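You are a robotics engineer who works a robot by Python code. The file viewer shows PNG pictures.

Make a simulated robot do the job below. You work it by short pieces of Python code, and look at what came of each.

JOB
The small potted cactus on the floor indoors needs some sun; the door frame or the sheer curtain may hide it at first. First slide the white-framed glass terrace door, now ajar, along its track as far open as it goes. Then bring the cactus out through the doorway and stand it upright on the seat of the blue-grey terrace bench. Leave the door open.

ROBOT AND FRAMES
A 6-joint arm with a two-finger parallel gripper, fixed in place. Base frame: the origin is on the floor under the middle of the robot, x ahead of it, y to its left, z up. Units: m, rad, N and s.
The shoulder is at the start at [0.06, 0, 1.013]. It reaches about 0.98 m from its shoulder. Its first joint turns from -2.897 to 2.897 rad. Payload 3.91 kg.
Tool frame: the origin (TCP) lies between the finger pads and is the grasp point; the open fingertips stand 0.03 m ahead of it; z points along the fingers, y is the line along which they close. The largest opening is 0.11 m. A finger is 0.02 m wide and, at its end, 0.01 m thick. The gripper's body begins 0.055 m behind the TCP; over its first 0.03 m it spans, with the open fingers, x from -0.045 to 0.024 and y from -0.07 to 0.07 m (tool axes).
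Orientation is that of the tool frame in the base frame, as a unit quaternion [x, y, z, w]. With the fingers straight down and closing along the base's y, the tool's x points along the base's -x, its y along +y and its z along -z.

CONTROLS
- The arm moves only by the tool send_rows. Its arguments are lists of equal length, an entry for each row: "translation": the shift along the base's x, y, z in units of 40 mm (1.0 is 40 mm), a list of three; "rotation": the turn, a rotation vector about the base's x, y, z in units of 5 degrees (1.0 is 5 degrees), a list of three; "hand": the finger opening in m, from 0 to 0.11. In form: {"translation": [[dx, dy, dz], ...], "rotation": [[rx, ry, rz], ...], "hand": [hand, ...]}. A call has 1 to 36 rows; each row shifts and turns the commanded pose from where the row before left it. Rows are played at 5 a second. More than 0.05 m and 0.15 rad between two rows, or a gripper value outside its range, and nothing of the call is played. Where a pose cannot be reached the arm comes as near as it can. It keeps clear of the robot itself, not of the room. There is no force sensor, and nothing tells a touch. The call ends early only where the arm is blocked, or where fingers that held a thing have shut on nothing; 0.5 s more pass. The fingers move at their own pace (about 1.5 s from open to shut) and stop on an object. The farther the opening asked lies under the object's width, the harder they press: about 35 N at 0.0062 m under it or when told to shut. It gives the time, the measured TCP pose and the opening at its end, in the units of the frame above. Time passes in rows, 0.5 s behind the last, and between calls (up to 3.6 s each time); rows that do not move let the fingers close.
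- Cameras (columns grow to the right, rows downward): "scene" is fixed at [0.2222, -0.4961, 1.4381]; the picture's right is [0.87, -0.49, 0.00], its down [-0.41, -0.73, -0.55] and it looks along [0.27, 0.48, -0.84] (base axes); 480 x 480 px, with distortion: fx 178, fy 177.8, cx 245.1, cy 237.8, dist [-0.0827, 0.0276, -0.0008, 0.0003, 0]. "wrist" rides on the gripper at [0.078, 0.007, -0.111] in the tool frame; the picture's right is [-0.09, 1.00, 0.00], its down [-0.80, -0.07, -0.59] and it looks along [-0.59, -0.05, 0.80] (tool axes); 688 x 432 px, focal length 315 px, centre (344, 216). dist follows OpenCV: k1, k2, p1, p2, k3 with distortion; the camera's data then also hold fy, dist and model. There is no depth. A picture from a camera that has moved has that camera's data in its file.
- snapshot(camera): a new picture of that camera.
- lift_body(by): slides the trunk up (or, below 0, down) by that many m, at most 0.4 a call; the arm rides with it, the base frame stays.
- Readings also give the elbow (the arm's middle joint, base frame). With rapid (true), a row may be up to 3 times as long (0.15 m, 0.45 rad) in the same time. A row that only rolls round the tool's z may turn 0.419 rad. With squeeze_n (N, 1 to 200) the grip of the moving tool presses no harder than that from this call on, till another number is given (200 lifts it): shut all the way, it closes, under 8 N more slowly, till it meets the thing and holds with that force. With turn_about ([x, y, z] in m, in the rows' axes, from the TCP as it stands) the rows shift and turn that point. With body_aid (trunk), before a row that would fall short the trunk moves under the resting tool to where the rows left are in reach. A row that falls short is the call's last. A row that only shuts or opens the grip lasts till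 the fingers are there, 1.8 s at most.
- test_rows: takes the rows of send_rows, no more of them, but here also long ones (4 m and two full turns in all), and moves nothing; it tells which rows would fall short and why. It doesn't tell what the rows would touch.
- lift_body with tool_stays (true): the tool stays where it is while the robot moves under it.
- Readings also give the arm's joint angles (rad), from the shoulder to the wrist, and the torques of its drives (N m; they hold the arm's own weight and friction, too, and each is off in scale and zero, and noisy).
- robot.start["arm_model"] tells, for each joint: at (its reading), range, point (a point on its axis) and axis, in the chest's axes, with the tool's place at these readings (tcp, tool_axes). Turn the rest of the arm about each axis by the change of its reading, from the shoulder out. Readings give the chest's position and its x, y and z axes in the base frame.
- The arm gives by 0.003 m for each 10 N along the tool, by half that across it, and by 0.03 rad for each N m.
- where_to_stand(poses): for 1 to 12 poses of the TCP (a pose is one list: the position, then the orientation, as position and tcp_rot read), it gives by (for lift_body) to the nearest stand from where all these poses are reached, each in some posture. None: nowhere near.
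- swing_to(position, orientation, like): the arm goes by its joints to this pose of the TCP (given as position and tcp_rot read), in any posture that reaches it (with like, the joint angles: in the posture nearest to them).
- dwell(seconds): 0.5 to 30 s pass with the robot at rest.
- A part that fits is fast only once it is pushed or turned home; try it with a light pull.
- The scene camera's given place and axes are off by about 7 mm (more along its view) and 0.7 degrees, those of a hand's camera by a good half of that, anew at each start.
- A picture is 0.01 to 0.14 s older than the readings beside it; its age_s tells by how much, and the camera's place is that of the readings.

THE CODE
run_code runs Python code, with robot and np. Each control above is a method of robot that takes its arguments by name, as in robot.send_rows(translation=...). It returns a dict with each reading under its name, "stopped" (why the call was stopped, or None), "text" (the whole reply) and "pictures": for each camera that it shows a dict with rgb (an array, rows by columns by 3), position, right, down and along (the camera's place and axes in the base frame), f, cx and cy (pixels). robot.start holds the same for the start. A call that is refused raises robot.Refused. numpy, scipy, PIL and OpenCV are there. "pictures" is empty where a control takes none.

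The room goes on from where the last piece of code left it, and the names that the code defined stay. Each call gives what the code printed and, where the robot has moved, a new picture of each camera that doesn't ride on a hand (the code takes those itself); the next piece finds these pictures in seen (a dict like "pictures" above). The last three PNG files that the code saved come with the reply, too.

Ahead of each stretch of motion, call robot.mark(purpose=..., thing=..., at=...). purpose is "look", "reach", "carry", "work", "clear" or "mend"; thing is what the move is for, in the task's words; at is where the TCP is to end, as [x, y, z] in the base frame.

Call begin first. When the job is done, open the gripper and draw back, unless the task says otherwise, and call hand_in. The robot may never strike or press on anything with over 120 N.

Request:
begin()

```text
The code runs in /workdir/runs/start0.
time_s: 0.0
position: [0.3861, -0.2542, 1.197]
tcp_rot: [0.001, 1.0, 0.0, -0.001]
gripper_width: 0.1102
joint angles: [0.663, 0.01, 0.0, 1.689, 0.0, 1.442, -0.663]
joint torques: [0.24, -14.9, -0.13, -5.52, 0.01, -0.05, -0.04]
elbow: [0.0959, -0.0242, 1.4146]
trunk travel left (down, up): [-0.438, 0.172]
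chest position: [0.0011, 0.0007, 1.0121]
chest axes: [[1.0, 0.0001, 0.0], [-0.0001, 1.0, 0.0], [0.0, 0.0, 1.0]]
at 0 s; pictures: scene
```

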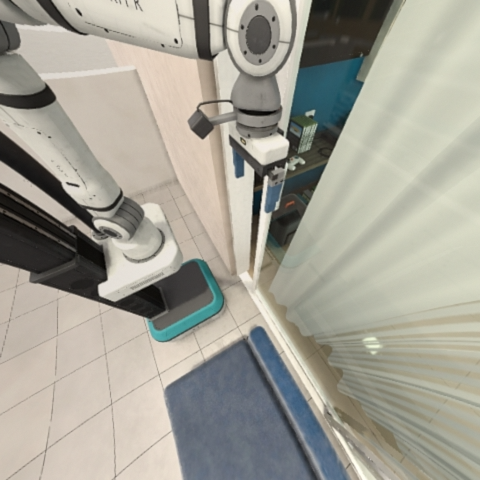

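```python
import numpy as np, cv2
from PIL import Image
print(robot.start.keys())
print(robot.start['arm_model'])
print(robot.start['text'])
s=robot.snapshot(camera='scene'); w=robot.snapshot(camera='wrist')
S=s['pictures']['scene']; W=w['pictures']['wrist']
for P in (S,W): print({k:v for k,v in P.items() if k!='rgb'})
Image.fromarray(S['rgb']).resize((1440,1440),Image.LANCZOS).save('s.png')
Image.fromarray(W['rgb']).resize((1376,864),Image.LANCZOS).save('w.png')
```

```text
dict_keys(['stopped', 'text', 'time_s', 'position', 'tcp_rot', 'gripper_width', 'joint angles', 'joint torques', 'elbow', 'trunk travel left (down, up)', 'chest position', 'chest axes', 'pictures', 'arm_model'])
{'at': [0.6634, 0.0103, 0.0, 1.69, 0.0, 1.44112, -0.66323], 'range': [[-2.86234, 2.86234], [-1.46608, 2.05949], [0.0, 0.0], [0.03491, 2.56563], [-2.86234, 2.86234], [-2.00713, 2.00713], [-3.00197, 3.00197]], 'point': [[0.06, 0.0, -0.1598], [0.06, 0.0, 0.0002], [0.0609, -0.0008, 0.1201], [0.093, -0.0258, 0.3997], [0.1893, -0.1011, 0.4219], [0.3859, -0.2547, 0.3895], [0.3859, -0.2547, 0.3195]], 'axis': [[0.0, 0.0, -1.0], [0.6158, 0.7879, 0.0], [0.0, 0.0, 0.0], [0.6158, 0.7879, 0.0], [0.7813, -0.6106, -0.1291], [0.6158, 0.7879, 0.0], [0.0001, -0.0001, -1.0]], 'slides': [False, False, False, False, False, False, False], 'tcp': [0.3859, -0.2548, 0.1845], 'tool_axes': [[-1.0, 0.0, -0.0001], [0.0, 1.0, -0.0001], [0.0001, -0.0001, -1.0]]}
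time_s: 0.0
position: [0.3861, -0.2542, 1.197]
tcp_rot: [0.001, 1.0, 0.0, -0.001]
gripper_width: 0.1102
joint angles: [0.663, 0.01, 0.0, 1.689, 0.0, 1.442, -0.663]
joint torques: [0.24, -14.9, -0.13, -5.52, 0.01, -0.05, -0.04]
elbow: [0.0959, -0.0242, 1.4146]
trunk travel left (down, up): [-0.438, 0.172]
chest position: [0.0011, 0.0007, 1.0121]
chest axes: [[1.0, 0.0001, 0.0], [-0.0001, 1.0, 0.0], [0.0, 0.0, 1.0]]
{'position': array([ 0.2222, -0.4961,  1.4381]), 'right': array([ 0.8692, -0.4945,  0.    ]), 'down': array([-0.4139, -0.7275, -0.5472]), 'along': array([ 0.2706,  0.4756, -0.837 ]), 'f': 178.0, 'cx': 245.1, 'cy': 237.8, 'fy': 177.8, 'dist': array([-0.0827,  0.0276, -0.0008,  0.0003,  0.    ]), 'model': 'radial', 'age_s': 0.11}
{'position': array([ 0.3073, -0.2471,  1.3073]), 'right': array([ 8.750e-02,  9.961e-01, -2.000e-04]), 'down': array([ 0.8016, -0.0703,  0.5938]), 'along': array([ 0.5915, -0.0521, -0.8046]), 'f': 314.7, 'cx': 344.0, 'cy': 216.0, 'age_s': 0.086}
at 0 s; pictures: s.png, w.png
```

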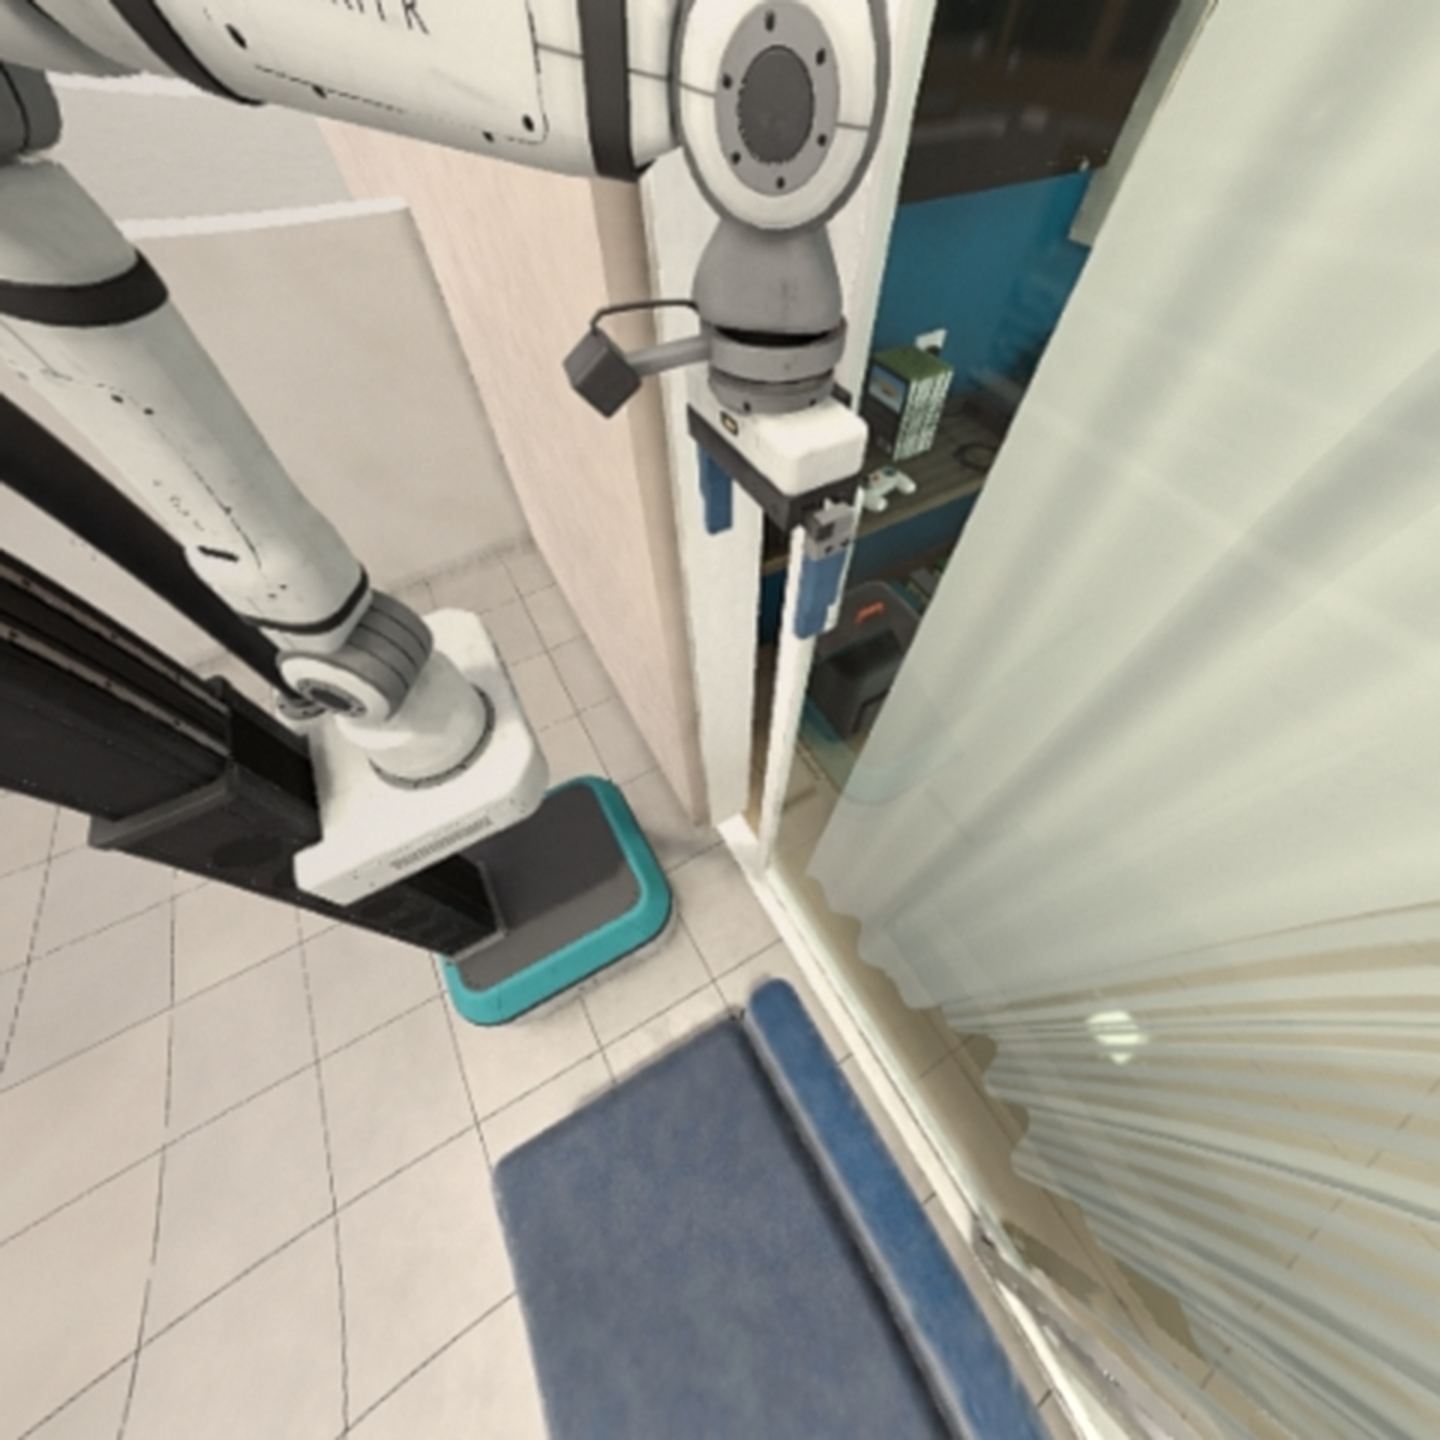

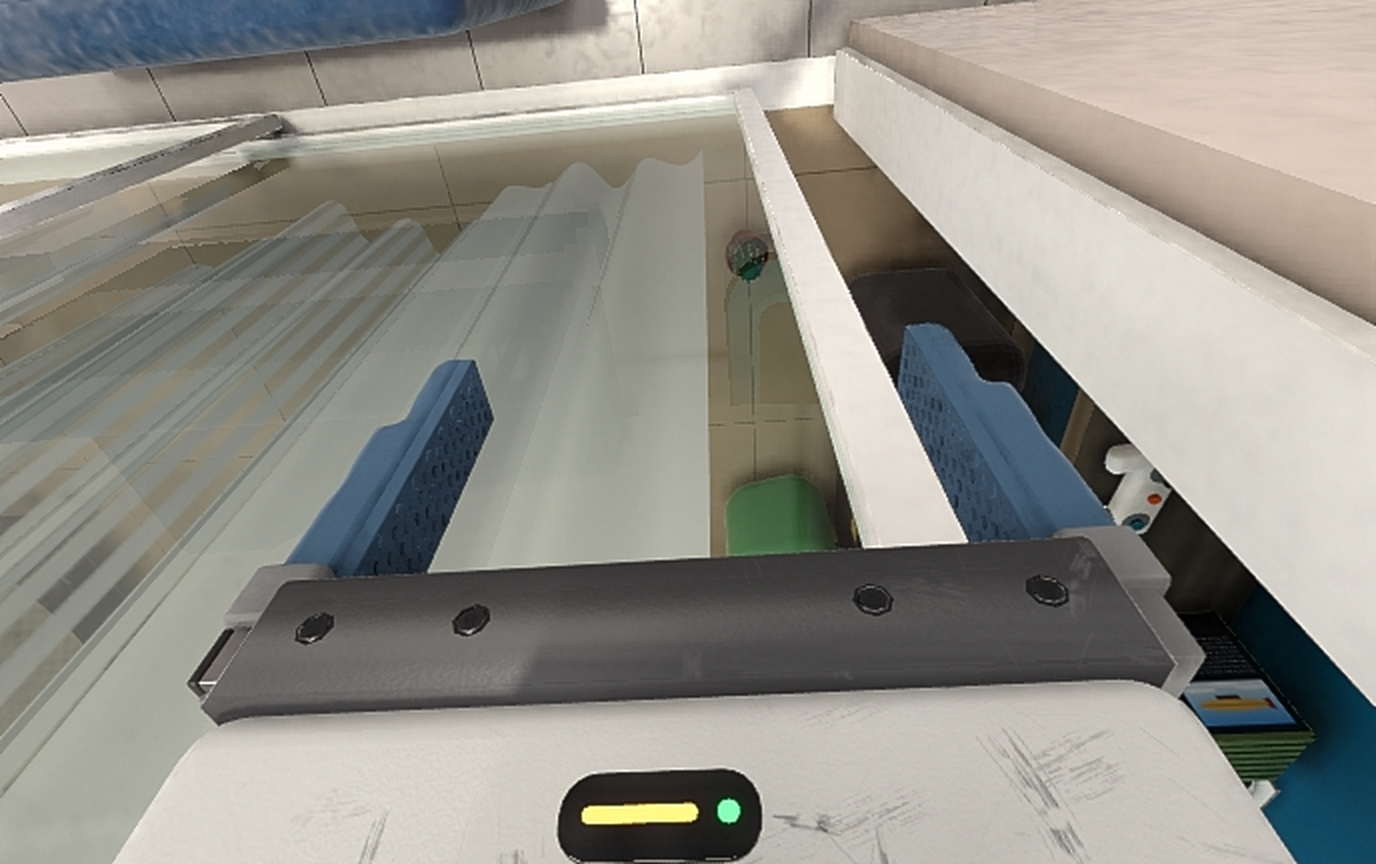

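```python
from scipy.spatial.transform import Rotation as Rot
def ray(P,u,v):
    if 'dist' in P:
        K=np.array([[P['f'],0,P['cx']],[0,P['fy'],P['cy']],[0,0,1.]])
        x,y=cv2.undistortPointsIter(np.array([[[u,v]]],float),K,np.array(P['dist'],float),None,None,(3,100,1e-9))[0,0]
    else:
        x=(u-P['cx'])/P['f']; y=(v-P['cy'])/P['f']
    d=x*np.array(P['right'])+y*np.array(P['down'])+np.array(P['along'])
    return np.array(P['position']),d/np.linalg.norm(d)
def hit(P,u,v,val=0,ax=2):
    o,d=ray(P,u,v); return o+d*(val-o[ax])/d[ax]
def proj(P,p):
    q=np.array(p,float)-P['position']
    c=np.array([q@P['right'],q@P['down'],q@P['along']])
    if 'dist' in P:
        K=np.array([[P['f'],0,P['cx']],[0,P['fy'],P['cy']],[0,0,1.]])
        return cv2.projectPoints(c[None],np.zeros(3),np.zeros(3),K,np.array(P['dist'],float))[0][0,0]
    return np.array([P['cx']+P['f']*c[0]/c[2],P['cy']+P['f']*c[1]/c[2]])
def tri(obs):
    A=np.zeros((3,3));b=np.zeros(3);rs=[]
    for P,u,v in obs:
        o,d=ray(P,u,v);M=np.eye(3)-np.outer(d,d);A+=M;b+=M@o;rs.append((o,M))
    p=np.linalg.solve(A,b); return p,[np.linalg.norm(M@(p-o)) for o,M in rs]
def crop(P,box,k,name):
    Image.fromarray(P['rgb']).crop(box).resize(((box[2]-box[0])*k,(box[3]-box[1])*k),Image.BICUBIC).save(name)
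np.set_printoptions(precision=4,suppress=True)
for n,(u,v) in dict(cactus=(746,255),stile_l=(735,90),stile_r=(751,88),jamb_o=(836,50),jamb_i=(834,118),track_o=(836,57),track_i=(832,106),track_o2=(290,112),track_i2=(290,150),curt=(703,150),curt2=(578,163),fix=(280,115),fix2=(282,137),box=(850,280),box2=(945,268),green=(730,490),wall=(851,20),wall2=(1000,3)).items():
    print(n,hit(W,u/2,v/2))
for n,(u,v) in dict(stile=(765,872),jamb_o=(716,825),jamb_i=(745,812),fix=(985,1235),curt=(808,868),base1=(668,915),base2=(600,780)).items():
    print('S',n,hit(S,u/3,v/3))
for z in (.3,.4,.45,.5):
    print(z,[hit(S,u/3,v/3,z) for u,v in [(495,1165),(735,1018),(550,1438),(950,1438)]])
crop(S,(220,120,340,320),7,'a.png'); crop(W,(330,20,480,200),6,'b.png')
```

```text
cactus [ 0.8107 -0.1671  0.    ]
stile_l [ 0.4957 -0.177   0.    ]
stile_r [ 0.495  -0.1475  0.    ]
jamb_o [0.4482 0.0051 0.    ]
jamb_i [0.5589 0.0071 0.    ]
track_o [0.4591 0.0057 0.    ]
track_i [0.5381 0.0023 0.    ]
track_o2 [ 0.4593 -1.0107  0.    ]
track_i2 [ 0.5235 -1.0415  0.    ]
curt [ 0.5935 -0.2433  0.    ]
curt2 [ 0.5959 -0.4894  0.    ]
fix [ 0.4625 -1.0318 -0.    ]
fix2 [ 0.4997 -1.046   0.    ]
box [0.8871 0.058  0.    ]
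box2 [0.8774 0.2611 0.    ]
green [ 1.4774 -0.2333  0.    ]
wall [0.4053 0.0288 0.    ]
wall2 [0.403  0.2821 0.    ]
S stile [ 0.5027 -0.166   0.    ]
S jamb_o [0.4519 0.0186 0.    ]
S jamb_i [0.5435 0.0121 0.    ]
S fix [ 0.4995 -1.0379  0.    ]
S curt [ 0.61   -0.2149  0.    ]
S base1 [ 0.2234 -0.1389  0.    ]
S base2 [0.2171 0.314  0.    ]
0.3 [array([-0.2206, -0.4468,  0.3   ]), array([ 0.2489, -0.4478,  0.3   ]), array([-0.2279, -0.7672,  0.3   ]), array([ 0.2541, -1.04  ,  0.3   ])]
0.4 [array([-0.1817, -0.4511,  0.4   ]), array([ 0.2466, -0.452 ,  0.4   ]), array([-0.1884, -0.7434,  0.4   ]), array([ 0.2513, -0.9922,  0.4   ])]
0.45 [array([-0.1622, -0.4533,  0.45  ]), array([ 0.2454, -0.4542,  0.45  ]), array([-0.1686, -0.7314,  0.45  ]), array([ 0.2499, -0.9683,  0.45  ])]
0.5 [array([-0.1428, -0.4555,  0.5   ]), array([ 0.2442, -0.4563,  0.5   ]), array([-0.1488, -0.7195,  0.5   ]), array([ 0.2485, -0.9444,  0.5   ])]
at 0 s; pictures: a.png, b.png
```

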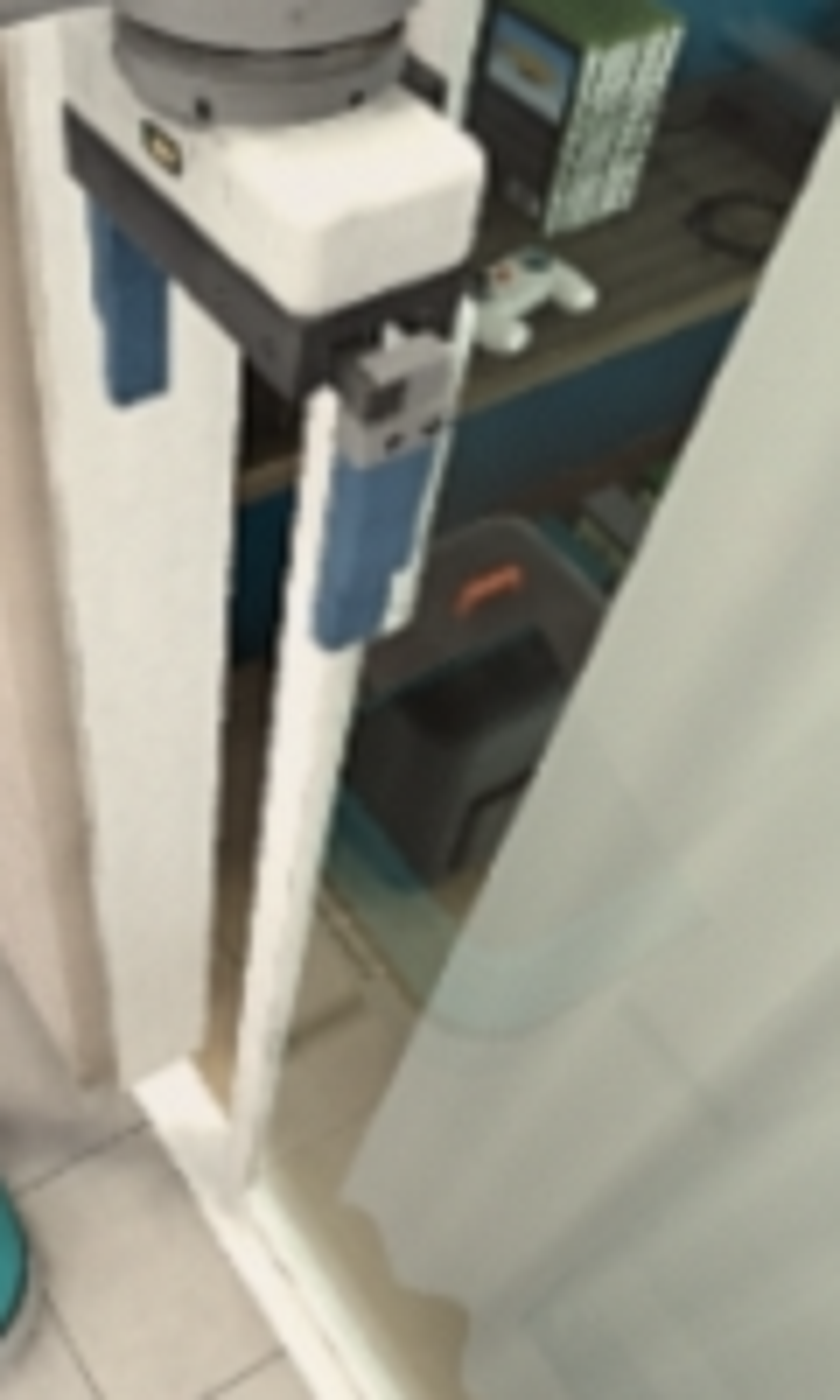

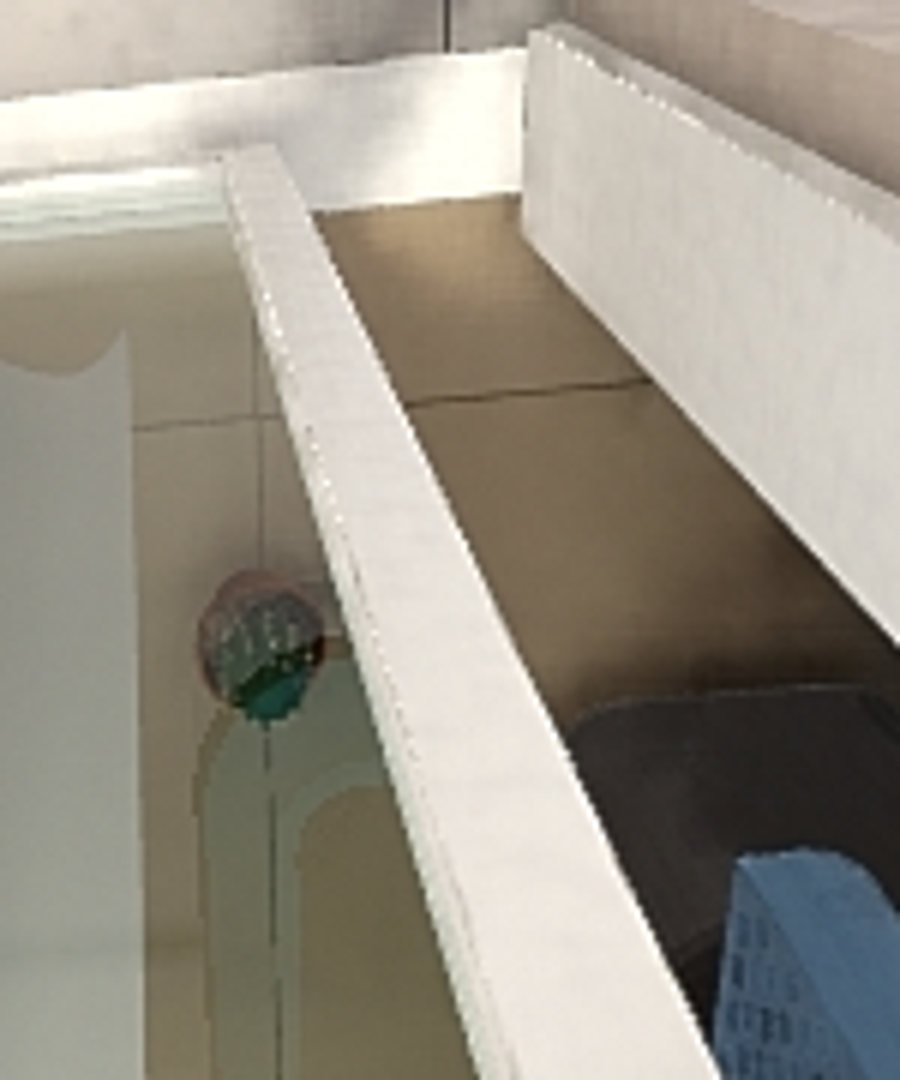

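```python
crop(W,(0,20,200,180),7,'a.png'); crop(S,(290,340,430,480),8,'b.png')
for u,v in [(862,490),(835,628),(820,635),(930,10),(895,200),(875,330),(795,535),(762,860)]:
    print((u,v),hit(S,u/3,v/3,-0.165,1),hit(S,u/3,v/3,0.49,0))
for u,v in [(965,540),(872,545),(860,545),(751,88),(735,90)]:
    print((u,v),[hit(W,u/2,v/2,x,0) for x in (0.48,0.49,0.5)])
for u,v in [(1376,705),(1376,360),(1376,325),(1376,205),(710,555)]:
    print((u,v),hit(W,u/2,v/2,0.005,1),hit(W,u/2,v/2,0.6,0))
```

```text
(862, 490) [ 0.5486 -0.165   1.138 ] [ 0.49   -0.2245  1.1919]
(835, 628) [ 0.5535 -0.165   0.9419] [ 0.49   -0.2285  1.0371]
(820, 635) [ 0.5308 -0.165   0.9414] [ 0.49   -0.2088  1.0071]
(930, 10) [ 0.5233 -0.165   1.4182] [ 0.49   -0.2016  1.4204]
(895, 200) [ 0.5243 -0.165   1.3509] [ 0.49   -0.2026  1.3608]
(875, 330) [ 0.5278 -0.165   1.2782] [ 0.49   -0.2059  1.2979]
(795, 535) [ 0.4752 -0.165   1.1135] [ 0.49   -0.1456  1.0945]
(762, 860) [ 0.4875 -0.165   0.1256] [ 0.49   -0.1618  0.1131]
(965, 540) [array([ 0.48  , -0.1629,  1.1492]), array([ 0.49 , -0.158,  1.14 ]), array([ 0.5   , -0.1531,  1.1309])]
(872, 545) [array([ 0.48  , -0.1957,  1.1489]), array([ 0.49  , -0.1927,  1.1397]), array([ 0.5   , -0.1898,  1.1305])]
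(860, 545) [array([ 0.48  , -0.1999,  1.1485]), array([ 0.49  , -0.1972,  1.1393]), array([ 0.5   , -0.1944,  1.1302])]
(751, 88) [array([ 0.48  , -0.1555,  0.1046]), array([ 0.49  , -0.1502,  0.035 ]), array([ 0.5   , -0.1449, -0.0347])]
(735, 90) [array([ 0.48  , -0.1828,  0.109 ]), array([ 0.49  , -0.1791,  0.0396]), array([ 0.5   , -0.1754, -0.0298])]
(1376, 705) [0.5666 0.005  1.1702] [0.6    0.0375 1.1525]
(1376, 360) [0.451  0.005  1.0967] [0.6    0.2665 0.8783]
(1376, 325) [0.4397 0.005  1.0896] [0.6    0.3101 0.826 ]
(1376, 205) [0.4018 0.005  1.0654] [0.6    0.5339 0.558 ]
(710, 555) [-5.7977  0.005   6.9031] [ 0.6    -0.2592  1.039 ]
at 0 s; pictures: a.png, b.png
```

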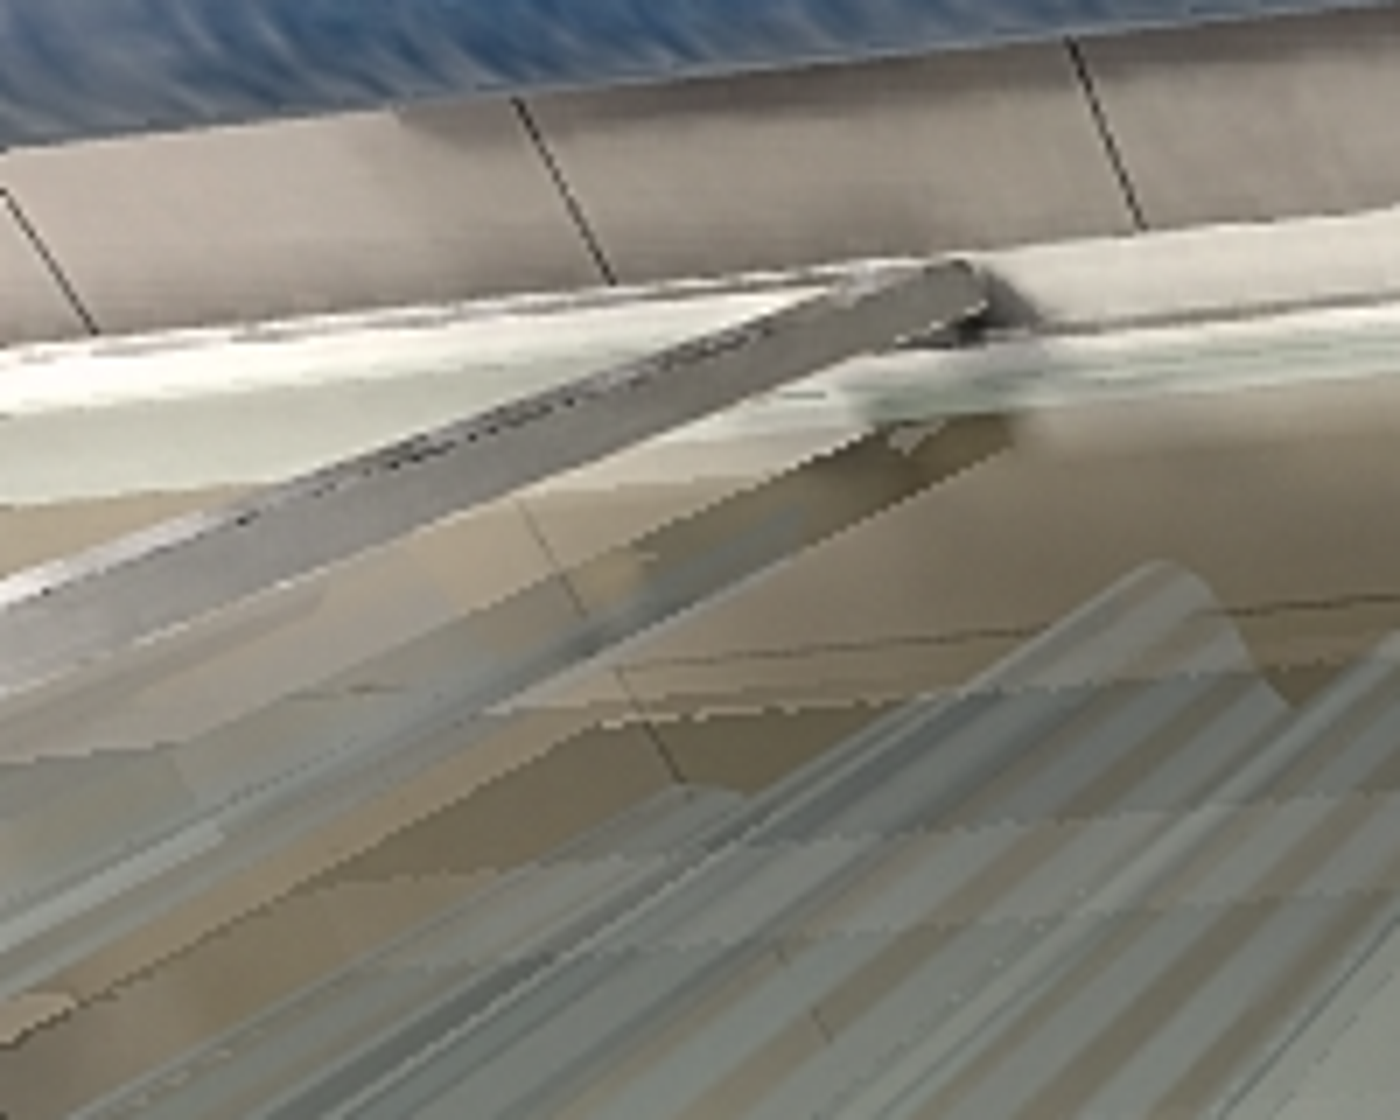

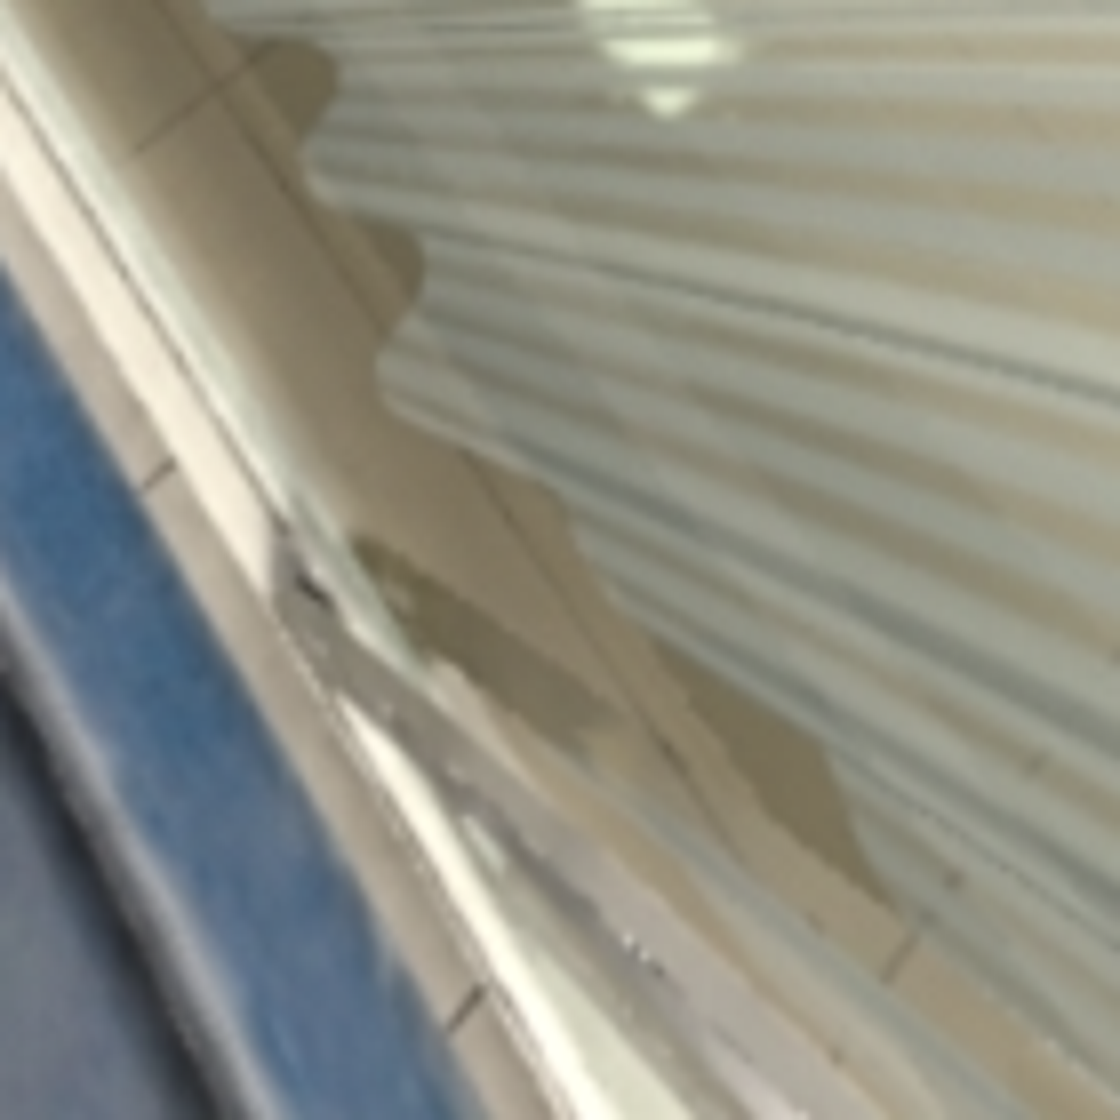

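```python
AM=robot.start['arm_model']
def fk(q,chest=(0,0,1.0125),pts=False):
    R=np.eye(3);t=np.zeros(3);P=[]
    for i in range(7):
        a=np.array(AM['axis'][i]);p=np.array(AM['point'][i])
        P.append(R@p+t+chest)
        if np.linalg.norm(a)<.5: continue
        Ri=Rot.from_rotvec(a/np.linalg.norm(a)*(q[i]-AM['at'][i])).as_matrix()
        t=t+R@(p-Ri@p);R=R@Ri
    pos=R@np.array(AM['tcp'])+t+chest; Rt=Rot.from_matrix(R@np.array(AM['tool_axes']).T)
    return (pos,Rt,P) if pts else (pos,Rt)
from scipy.optimize import least_squares
def ik(p,R,q0,chest=(0,0,1.0125)):
    def f(q):
        a,b=fk(q,chest); return np.r_[a-p,0.3*(b*R.inv()).as_rotvec(),1e-4*(q-q0)]
    r=least_squares(f,np.array(q0,float)); return r.x,np.linalg.norm(r.fun[:6])
def ori(yaw,pitch):  # deg; pitch below horizontal, camera under the hand
    return Rot.from_euler('z',yaw,degrees=True)*Rot.from_euler('y',-(90-pitch),degrees=True)*Rot.from_quat([0,1,0,0])
def jac(q):
    return np.array([(fk(np.array(q)+1e-5*np.eye(7)[i])[0]-fk(q)[0])/1e-5 for i in range(7)]).T
def mkrows(p0,R0,poses,hands):
    T=[];Rr=[]
    for p,R in poses:
        T.append(((np.array(p)-p0)/0.04).tolist());Rr.append((np.degrees((R*R0.inv()).as_rotvec())/5).tolist());p0=np.array(p);R0=R
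    if np.isscalar(hands): hands=[hands]*len(T)
    return dict(translation=T,rotation=Rr,hand=[float(h) for h in hands])
def cur(r): return np.array(r['position']),Rot.from_quat(r['tcp_rot'])
# bench back edge
for z in (.4,.5,.6,.7,.8,.9):
    print(z,hit(W,0,41,z),hit(W,230,15.5,z),hit(S,795/3,990/3,z),hit(S,1040/3,1420/3,z))
p0,R0=cur(robot.start);q0=np.array(robot.start['joint angles'])
pg=np.array([0.43,-0.085,1.03]);yaw=np.degrees(np.arctan2(pg[1],pg[0]-.061))
qg,e=ik(pg,ori(yaw,0),[.2,.2,0,2.4,0,-1.2,0]);print(qg,e,yaw)
for s_ in np.linspace(0,1,11):
    a,b,P=fk(q0+(qg-q0)*s_,pts=True);print(a,a+b.apply([0,0,.03]),P[3],P[5])
```

```text
0.4 [ 0.3474 -1.1282  0.4   ] [ 0.345  -0.5295  0.4   ] [ 0.3605 -0.4659  0.4   ] [ 0.3614 -1.0365  0.4   ]
0.5 [ 0.3429 -1.0311  0.5   ] [ 0.3408 -0.4984  0.5   ] [ 0.3472 -0.4688  0.5   ] [ 0.348  -0.9844  0.5   ]
0.6 [ 0.3385 -0.934   0.6   ] [ 0.3367 -0.4672  0.6   ] [ 0.3339 -0.4717  0.6   ] [ 0.3346 -0.9324  0.6   ]
0.7 [ 0.3341 -0.8369  0.7   ] [ 0.3325 -0.4361  0.7   ] [ 0.3205 -0.4746  0.7   ] [ 0.3212 -0.8803  0.7   ]
0.8 [ 0.3297 -0.7398  0.8   ] [ 0.3284 -0.405   0.8   ] [ 0.3072 -0.4775  0.8   ] [ 0.3078 -0.8283  0.8   ]
0.9 [ 0.3253 -0.6426  0.9   ] [ 0.3242 -0.3739  0.9   ] [ 0.2939 -0.4804  0.9   ] [ 0.2944 -0.7762  0.9   ]
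[ 0.2247  0.199   0.      2.8865  0.0017 -1.5147  0.0001] 3.530759430869068e-08 -12.971934378409028
[ 0.386  -0.2547  1.1975] [ 0.386  -0.2547  1.1675] [ 0.0929 -0.0257  1.4122] [ 0.3859 -0.2545  1.4025]
[ 0.4251 -0.2602  1.1479] [ 0.4289 -0.263   1.1183] [ 0.1002 -0.0286  1.4114] [ 0.3989 -0.2415  1.3504]
[ 0.4587 -0.2586  1.1043] [ 0.4665 -0.2636  1.0758] [ 0.1077 -0.0309  1.4103] [ 0.4054 -0.224   1.2992]
[ 0.4855 -0.2502  1.0675] [ 0.4973 -0.2571  1.0408] [ 0.1155 -0.0326  1.4092] [ 0.4052 -0.203   1.2501]
[ 0.5046 -0.2359  1.0381] [ 0.5202 -0.2441  1.0138] [ 0.1234 -0.0337  1.4079] [ 0.3981 -0.1793  1.2039]
[ 0.5151 -0.2165  1.0165] [ 0.5343 -0.2256  0.9953] [ 0.1316 -0.034   1.4065] [ 0.3842 -0.1542  1.1615]
[ 0.5166 -0.1932  1.0031] [ 0.5389 -0.2027  0.9855] [ 0.1399 -0.0338  1.4049] [ 0.3638 -0.1285  1.1236]
[ 0.5086 -0.1671  0.9979] [ 0.5336 -0.1765  0.9843] [ 0.1482 -0.0328  1.4032] [ 0.3375 -0.1032  1.091 ]
[ 0.4913 -0.1396  1.0009] [ 0.5184 -0.1484  0.9916] [ 0.1565 -0.0312  1.4014] [ 0.3058 -0.0794  1.0642]
[ 0.4649 -0.1118  1.0117] [ 0.4934 -0.1197  1.007 ] [ 0.1649 -0.0289  1.3994] [ 0.2698 -0.0577  1.0438]
[ 0.43  -0.085  1.03 ] [ 0.4592 -0.0917  1.03  ] [ 0.1732 -0.0259  1.3973] [ 0.2303 -0.0389  1.03  ]
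at 0 s; pictures: none, as the robot has not moved
```

```python
SH=np.array([0.0611,0.0007])
def az(p): return np.degrees(np.arctan2(p[1]-SH[1],p[0]-SH[0]))
def inpl(p,pitch,roll=0): return ori(az(p),pitch)*Rot.from_euler('z',roll,degrees=True)
def prof(n,a=3):
    v=np.minimum(1,np.minimum(np.arange(1,n+1),np.arange(n,0,-1))/a);return np.cumsum(v)/v.sum()
roll0=np.degrees((inpl(p0,90).inv()*R0).as_rotvec());print(roll0)
pg=np.array([0.435,-0.10,1.22])
n=14;poses=[];q=q0.copy()
for s_ in prof(n):
    p=p0+(pg-p0)*s_;R=inpl(p,90-75*s_,roll0[2]*(1-s_));poses.append((p,R))
    q,e=ik(p,R,q);print(q,round(e,5))
rows=mkrows(p0,R0,poses,0.0)
print(robot.test_rows(**rows)['text'])
```

```text
[  0.0381   0.1103 -37.9928]
[ 0.6517 -0.0126  0.      1.7139 -0.0001  1.404  -0.6413] 0.0
[ 0.6309 -0.057  -0.      1.7605 -0.0004  1.3289 -0.6043] 0.0
[ 0.5991 -0.1219 -0.      1.8305 -0.0008  1.2148 -0.5487] 0.0
[ 0.5667 -0.1845  0.      1.9001 -0.0013  1.0987 -0.493 ] 0.0
[ 0.5337 -0.2443 -0.      1.9694 -0.002   0.9801 -0.4372] 0.0
[ 0.5002 -0.3006  0.      2.0381 -0.0029  0.8586 -0.3812] 0.0
[ 0.4662 -0.3528 -0.      2.1061 -0.004   0.7337 -0.3248] 0.0
[ 0.4318 -0.4    -0.      2.1732 -0.0057  0.6048 -0.268 ] 0.0
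[ 0.3972 -0.4413  0.      2.2391 -0.0083  0.4712 -0.2103] 0.0
[ 0.3624 -0.4756  0.      2.3034 -0.0131  0.3321 -0.1504] 0.0
[ 0.3274 -0.5015  0.      2.3656 -0.0253  0.1867 -0.083 ] 0.0
[ 0.2925 -0.5175  0.      2.4252 -0.1456  0.0343  0.0923] 0.0
[ 0.2692 -0.5218  0.      2.4631  0.0721 -0.0725 -0.0886] 0.0
[ 0.2576 -0.5219  0.      2.4813  0.0416 -0.127  -0.0397] 0.0
would fall short: row 13, 14 (row 13: the arm would meet the robot's body; short by 0.007 m and 0.07 rad; the last pose is in reach with the trunk moved by -0.4 m; with body_aid the robot looks for a place from which the rows are in reach)
at 0 s; pictures: scene
```

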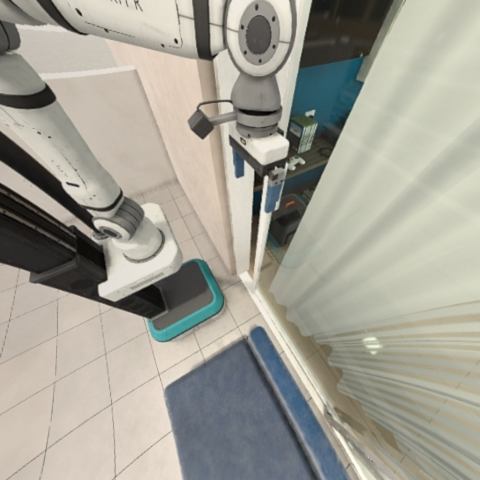

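```python
for x in (0.44,0.485):
  for z in (1.05,1.1,1.15,1.2):
    for pt in (15,22,30):
        p=np.array([x,-0.105,z]);q,e=ik(p,inpl(p,pt),[.25,-.3,0,2.4,0,-.3,0]);print(x,z,pt,q[[1,3,5]])
```

```text
0.44 1.05 15 [-0.1123  2.7769 -0.832 ]
0.44 1.05 22 [-0.1771  2.7282 -0.5964]
0.44 1.05 30 [-0.22    2.6622 -0.3478]
0.44 1.1 15 [-0.2824  2.708  -0.593 ]
0.44 1.1 22 [-0.3204  2.651  -0.3759]
0.44 1.1 30 [-0.3375  2.5783 -0.1465]
0.44 1.15 15 [-0.4029  2.6193 -0.3839]
0.44 1.15 22 [-0.4193  2.5565 -0.1825]
0.44 1.15 30 [-0.4167  2.4789  0.0324]
0.44 1.2 15 [-0.4811  2.5157 -0.2021]
0.44 1.2 22 [-0.4815  2.4485 -0.0132]
0.44 1.2 30 [-0.4645  2.367   0.192 ]
0.485 1.05 15 [-0.009   2.6668 -0.8252]
0.485 1.05 22 [-0.065   2.6212 -0.6015]
0.485 1.05 30 [-0.1036  2.5577 -0.3597]
0.485 1.1 15 [-0.158   2.6069 -0.6164]
0.485 1.1 22 [-0.194   2.5529 -0.4042]
0.485 1.1 30 [-0.2121  2.4821 -0.1756]
0.485 1.15 15 [-0.2704  2.5275 -0.4245]
0.485 1.15 22 [-0.2888  2.4669 -0.2234]
0.485 1.15 30 [-0.29    2.3904 -0.007 ]
0.485 1.2 15 [-0.3489  2.4321 -0.2507]
0.485 1.2 22 [-0.353   2.3664 -0.0588]
0.485 1.2 30 [-0.3406  2.285   0.15  ]
at 0 s; pictures: none, as the robot has not moved
```

```python
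pg=np.array([0.45,-0.10,1.17])
n=14;poses=[]
for s_ in prof(n):
    p=p0+(pg-p0)*np.array([s_**2,s_,s_]);poses.append((p,inpl(p,90-72*s_,roll0[2]*(1-s_))))
rows=mkrows(p0,R0,poses,0.0)
t=robot.test_rows(**rows);print(t)
def show(name='w.png',k=2):
    P=robot.snapshot(camera='wrist')['pictures']['wrist'];Image.fromarray(P['rgb']).resize((688*k,432*k),Image.LANCZOS).save(name);return P
def shows(name='s.png',k=3):
    P=robot.snapshot(camera='scene')['pictures']['scene'];Image.fromarray(P['rgb']).resize((480*k,480*k),Image.LANCZOS).save(name);return P
if 'would fall short' not in t['text']:
    robot.mark(purpose='reach',thing='terrace door',at=pg.tolist())
    r=robot.send_rows(**rows);print(r['text']);cmd=poses[-1]
    W1=show();S1=shows()
```

```text
{'stopped': None, 'text': 'every row is in reach', 'every row is in reach': '', 'pictures': {}}
time_s: 3.3
position: [0.4501, -0.1008, 1.171]
tcp_rot: [0.101, 0.803, -0.076, 0.583]
gripper_width: 0.0
joint angles: [0.244, -0.417, 0.0, 2.534, 0.052, -0.23, -0.052]
joint torques: [0.27, -2.86, -0.4, -6.64, -0.09, -1.23, -0.01]
elbow: [-0.0639, 0.0296, 1.3942]
joints allow a turn about the tool's z of: [2.967, -2.967]
trunk travel left (down, up): [-0.438, 0.172]
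chest position: [0.001, 0.0007, 1.0121]
chest axes: [[1.0, 0.0001, 0.0001], [-0.0001, 1.0, 0.0], [-0.0001, 0.0, 1.0]]
at 3 s; pictures: scene, w.png, s.png
```

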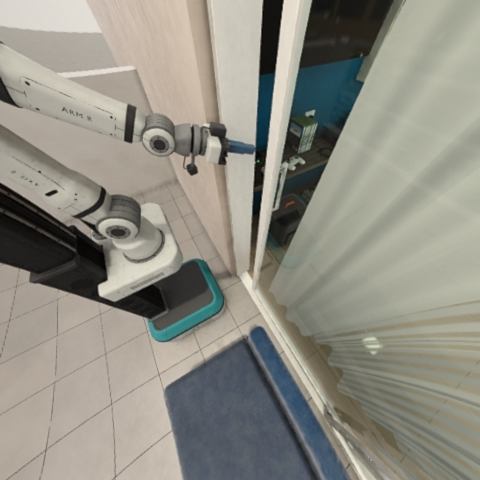

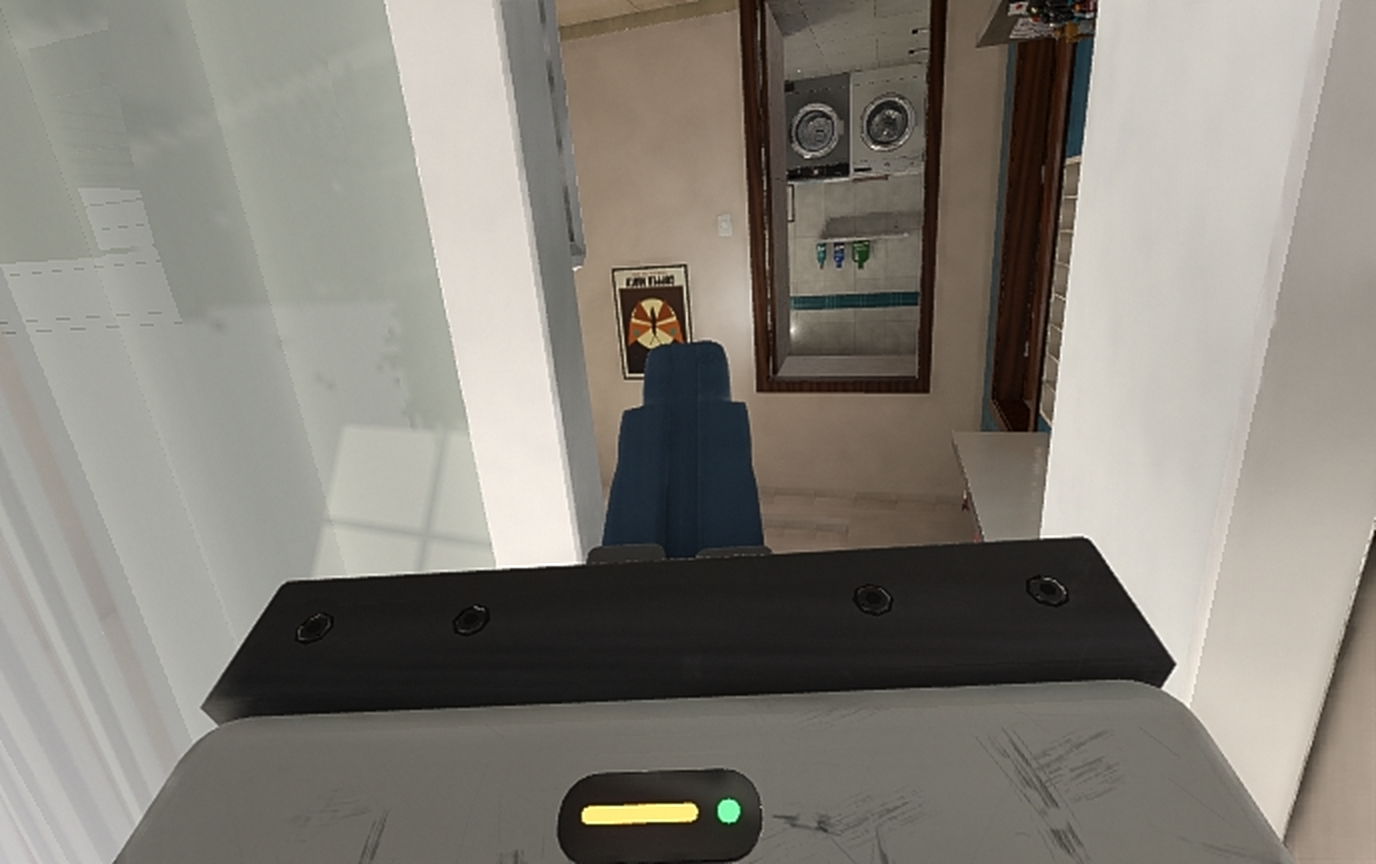

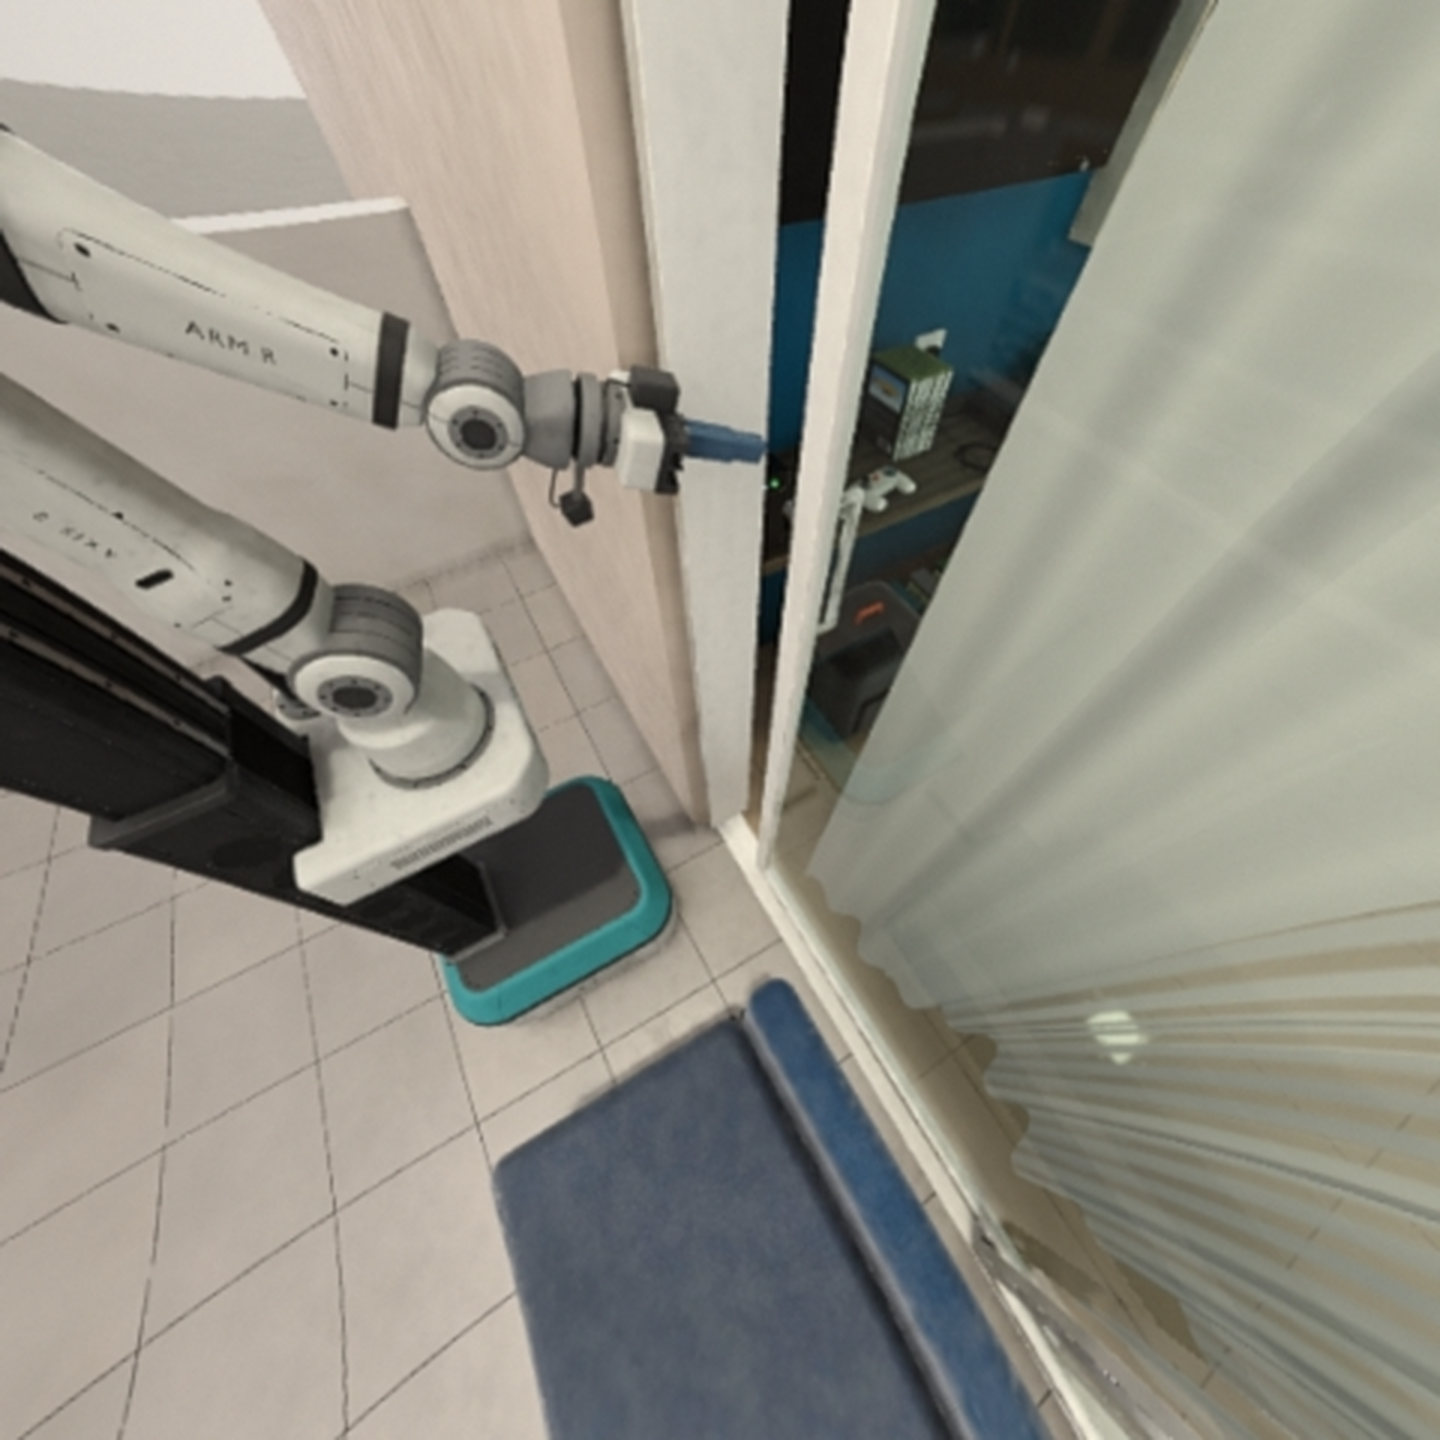

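```python
def tri2(obs):
    A=[];b=[]
    for P,u,v in obs:
        o,d=ray(P,u,v);nn=np.array([-d[1],d[0]]);nn/=np.linalg.norm(nn);A.append(nn);b.append(nn@o[:2])
    x=np.linalg.lstsq(np.array(A),np.array(b),rcond=None)[0];return x,np.array(A)@x-b
c=tri2([(W,965/2,540/2),(W1,543/2,300/2),(S1,812/3,350/3)]);print('outer lead corner',c)
print('outer glass corner',tri2([(W,872/2,545/2),(W1,443/2,300/2),(S1,848/3,350/3)]))
print('inner lead corner',hit(W1,577/2,300/2,c[0][1],1),hit(W1,603/2,500/2,c[0][1],1))
print('handle top',tri([(W1,580/2,265/2),(S1,860/3,490/3)]))
print('inner corner scene',hit(S1,870/3,350/3,-0.193,1))
print('jamb inner',tri2([(W,1376/2,705/2),(W1,1064/2,300/2),(S1,772/3,330/3)]))
print('jamb outer',tri2([(W,1376/2,360/2),(W1,1310/2,130/2),(S1,670/3,350/3)]))
print('tip',tri([(W1,686/2,341/2),(S1,764/3,458/3)]),cmd[0]+cmd[1].apply([0.008,0,.03]))
crop(W1,(200,0,400,290),4,'a.png')
```

```text
outer lead corner (array([ 0.4861, -0.1541]), array([ 0.0052, -0.0024, -0.0043]))
outer glass corner (array([ 0.4888, -0.189 ]), array([ 0.0039, -0.0021, -0.0032]))
inner lead corner [ 0.5124 -0.1541  1.15  ] [ 0.5122 -0.1541  1.2203]
handle top (array([ 0.5441, -0.167 ,  1.1408]), [np.float64(0.00014544549521412398), np.float64(0.00014544549521395831)])
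inner corner scene [ 0.5007 -0.193   1.2795]
jamb inner (array([ 0.5446, -0.009 ]), array([ 0.0053, -0.0017, -0.0039]))
jamb outer (array([ 0.4374, -0.0077]), array([ 0.0055, -0.0009, -0.0047]))
tip (array([ 0.4753, -0.1061,  1.1587]), [np.float64(0.0018879142179456662), np.float64(0.0018879142179456555)]) [ 0.4752 -0.1065  1.1531]
at 3 s; pictures: a.png
```

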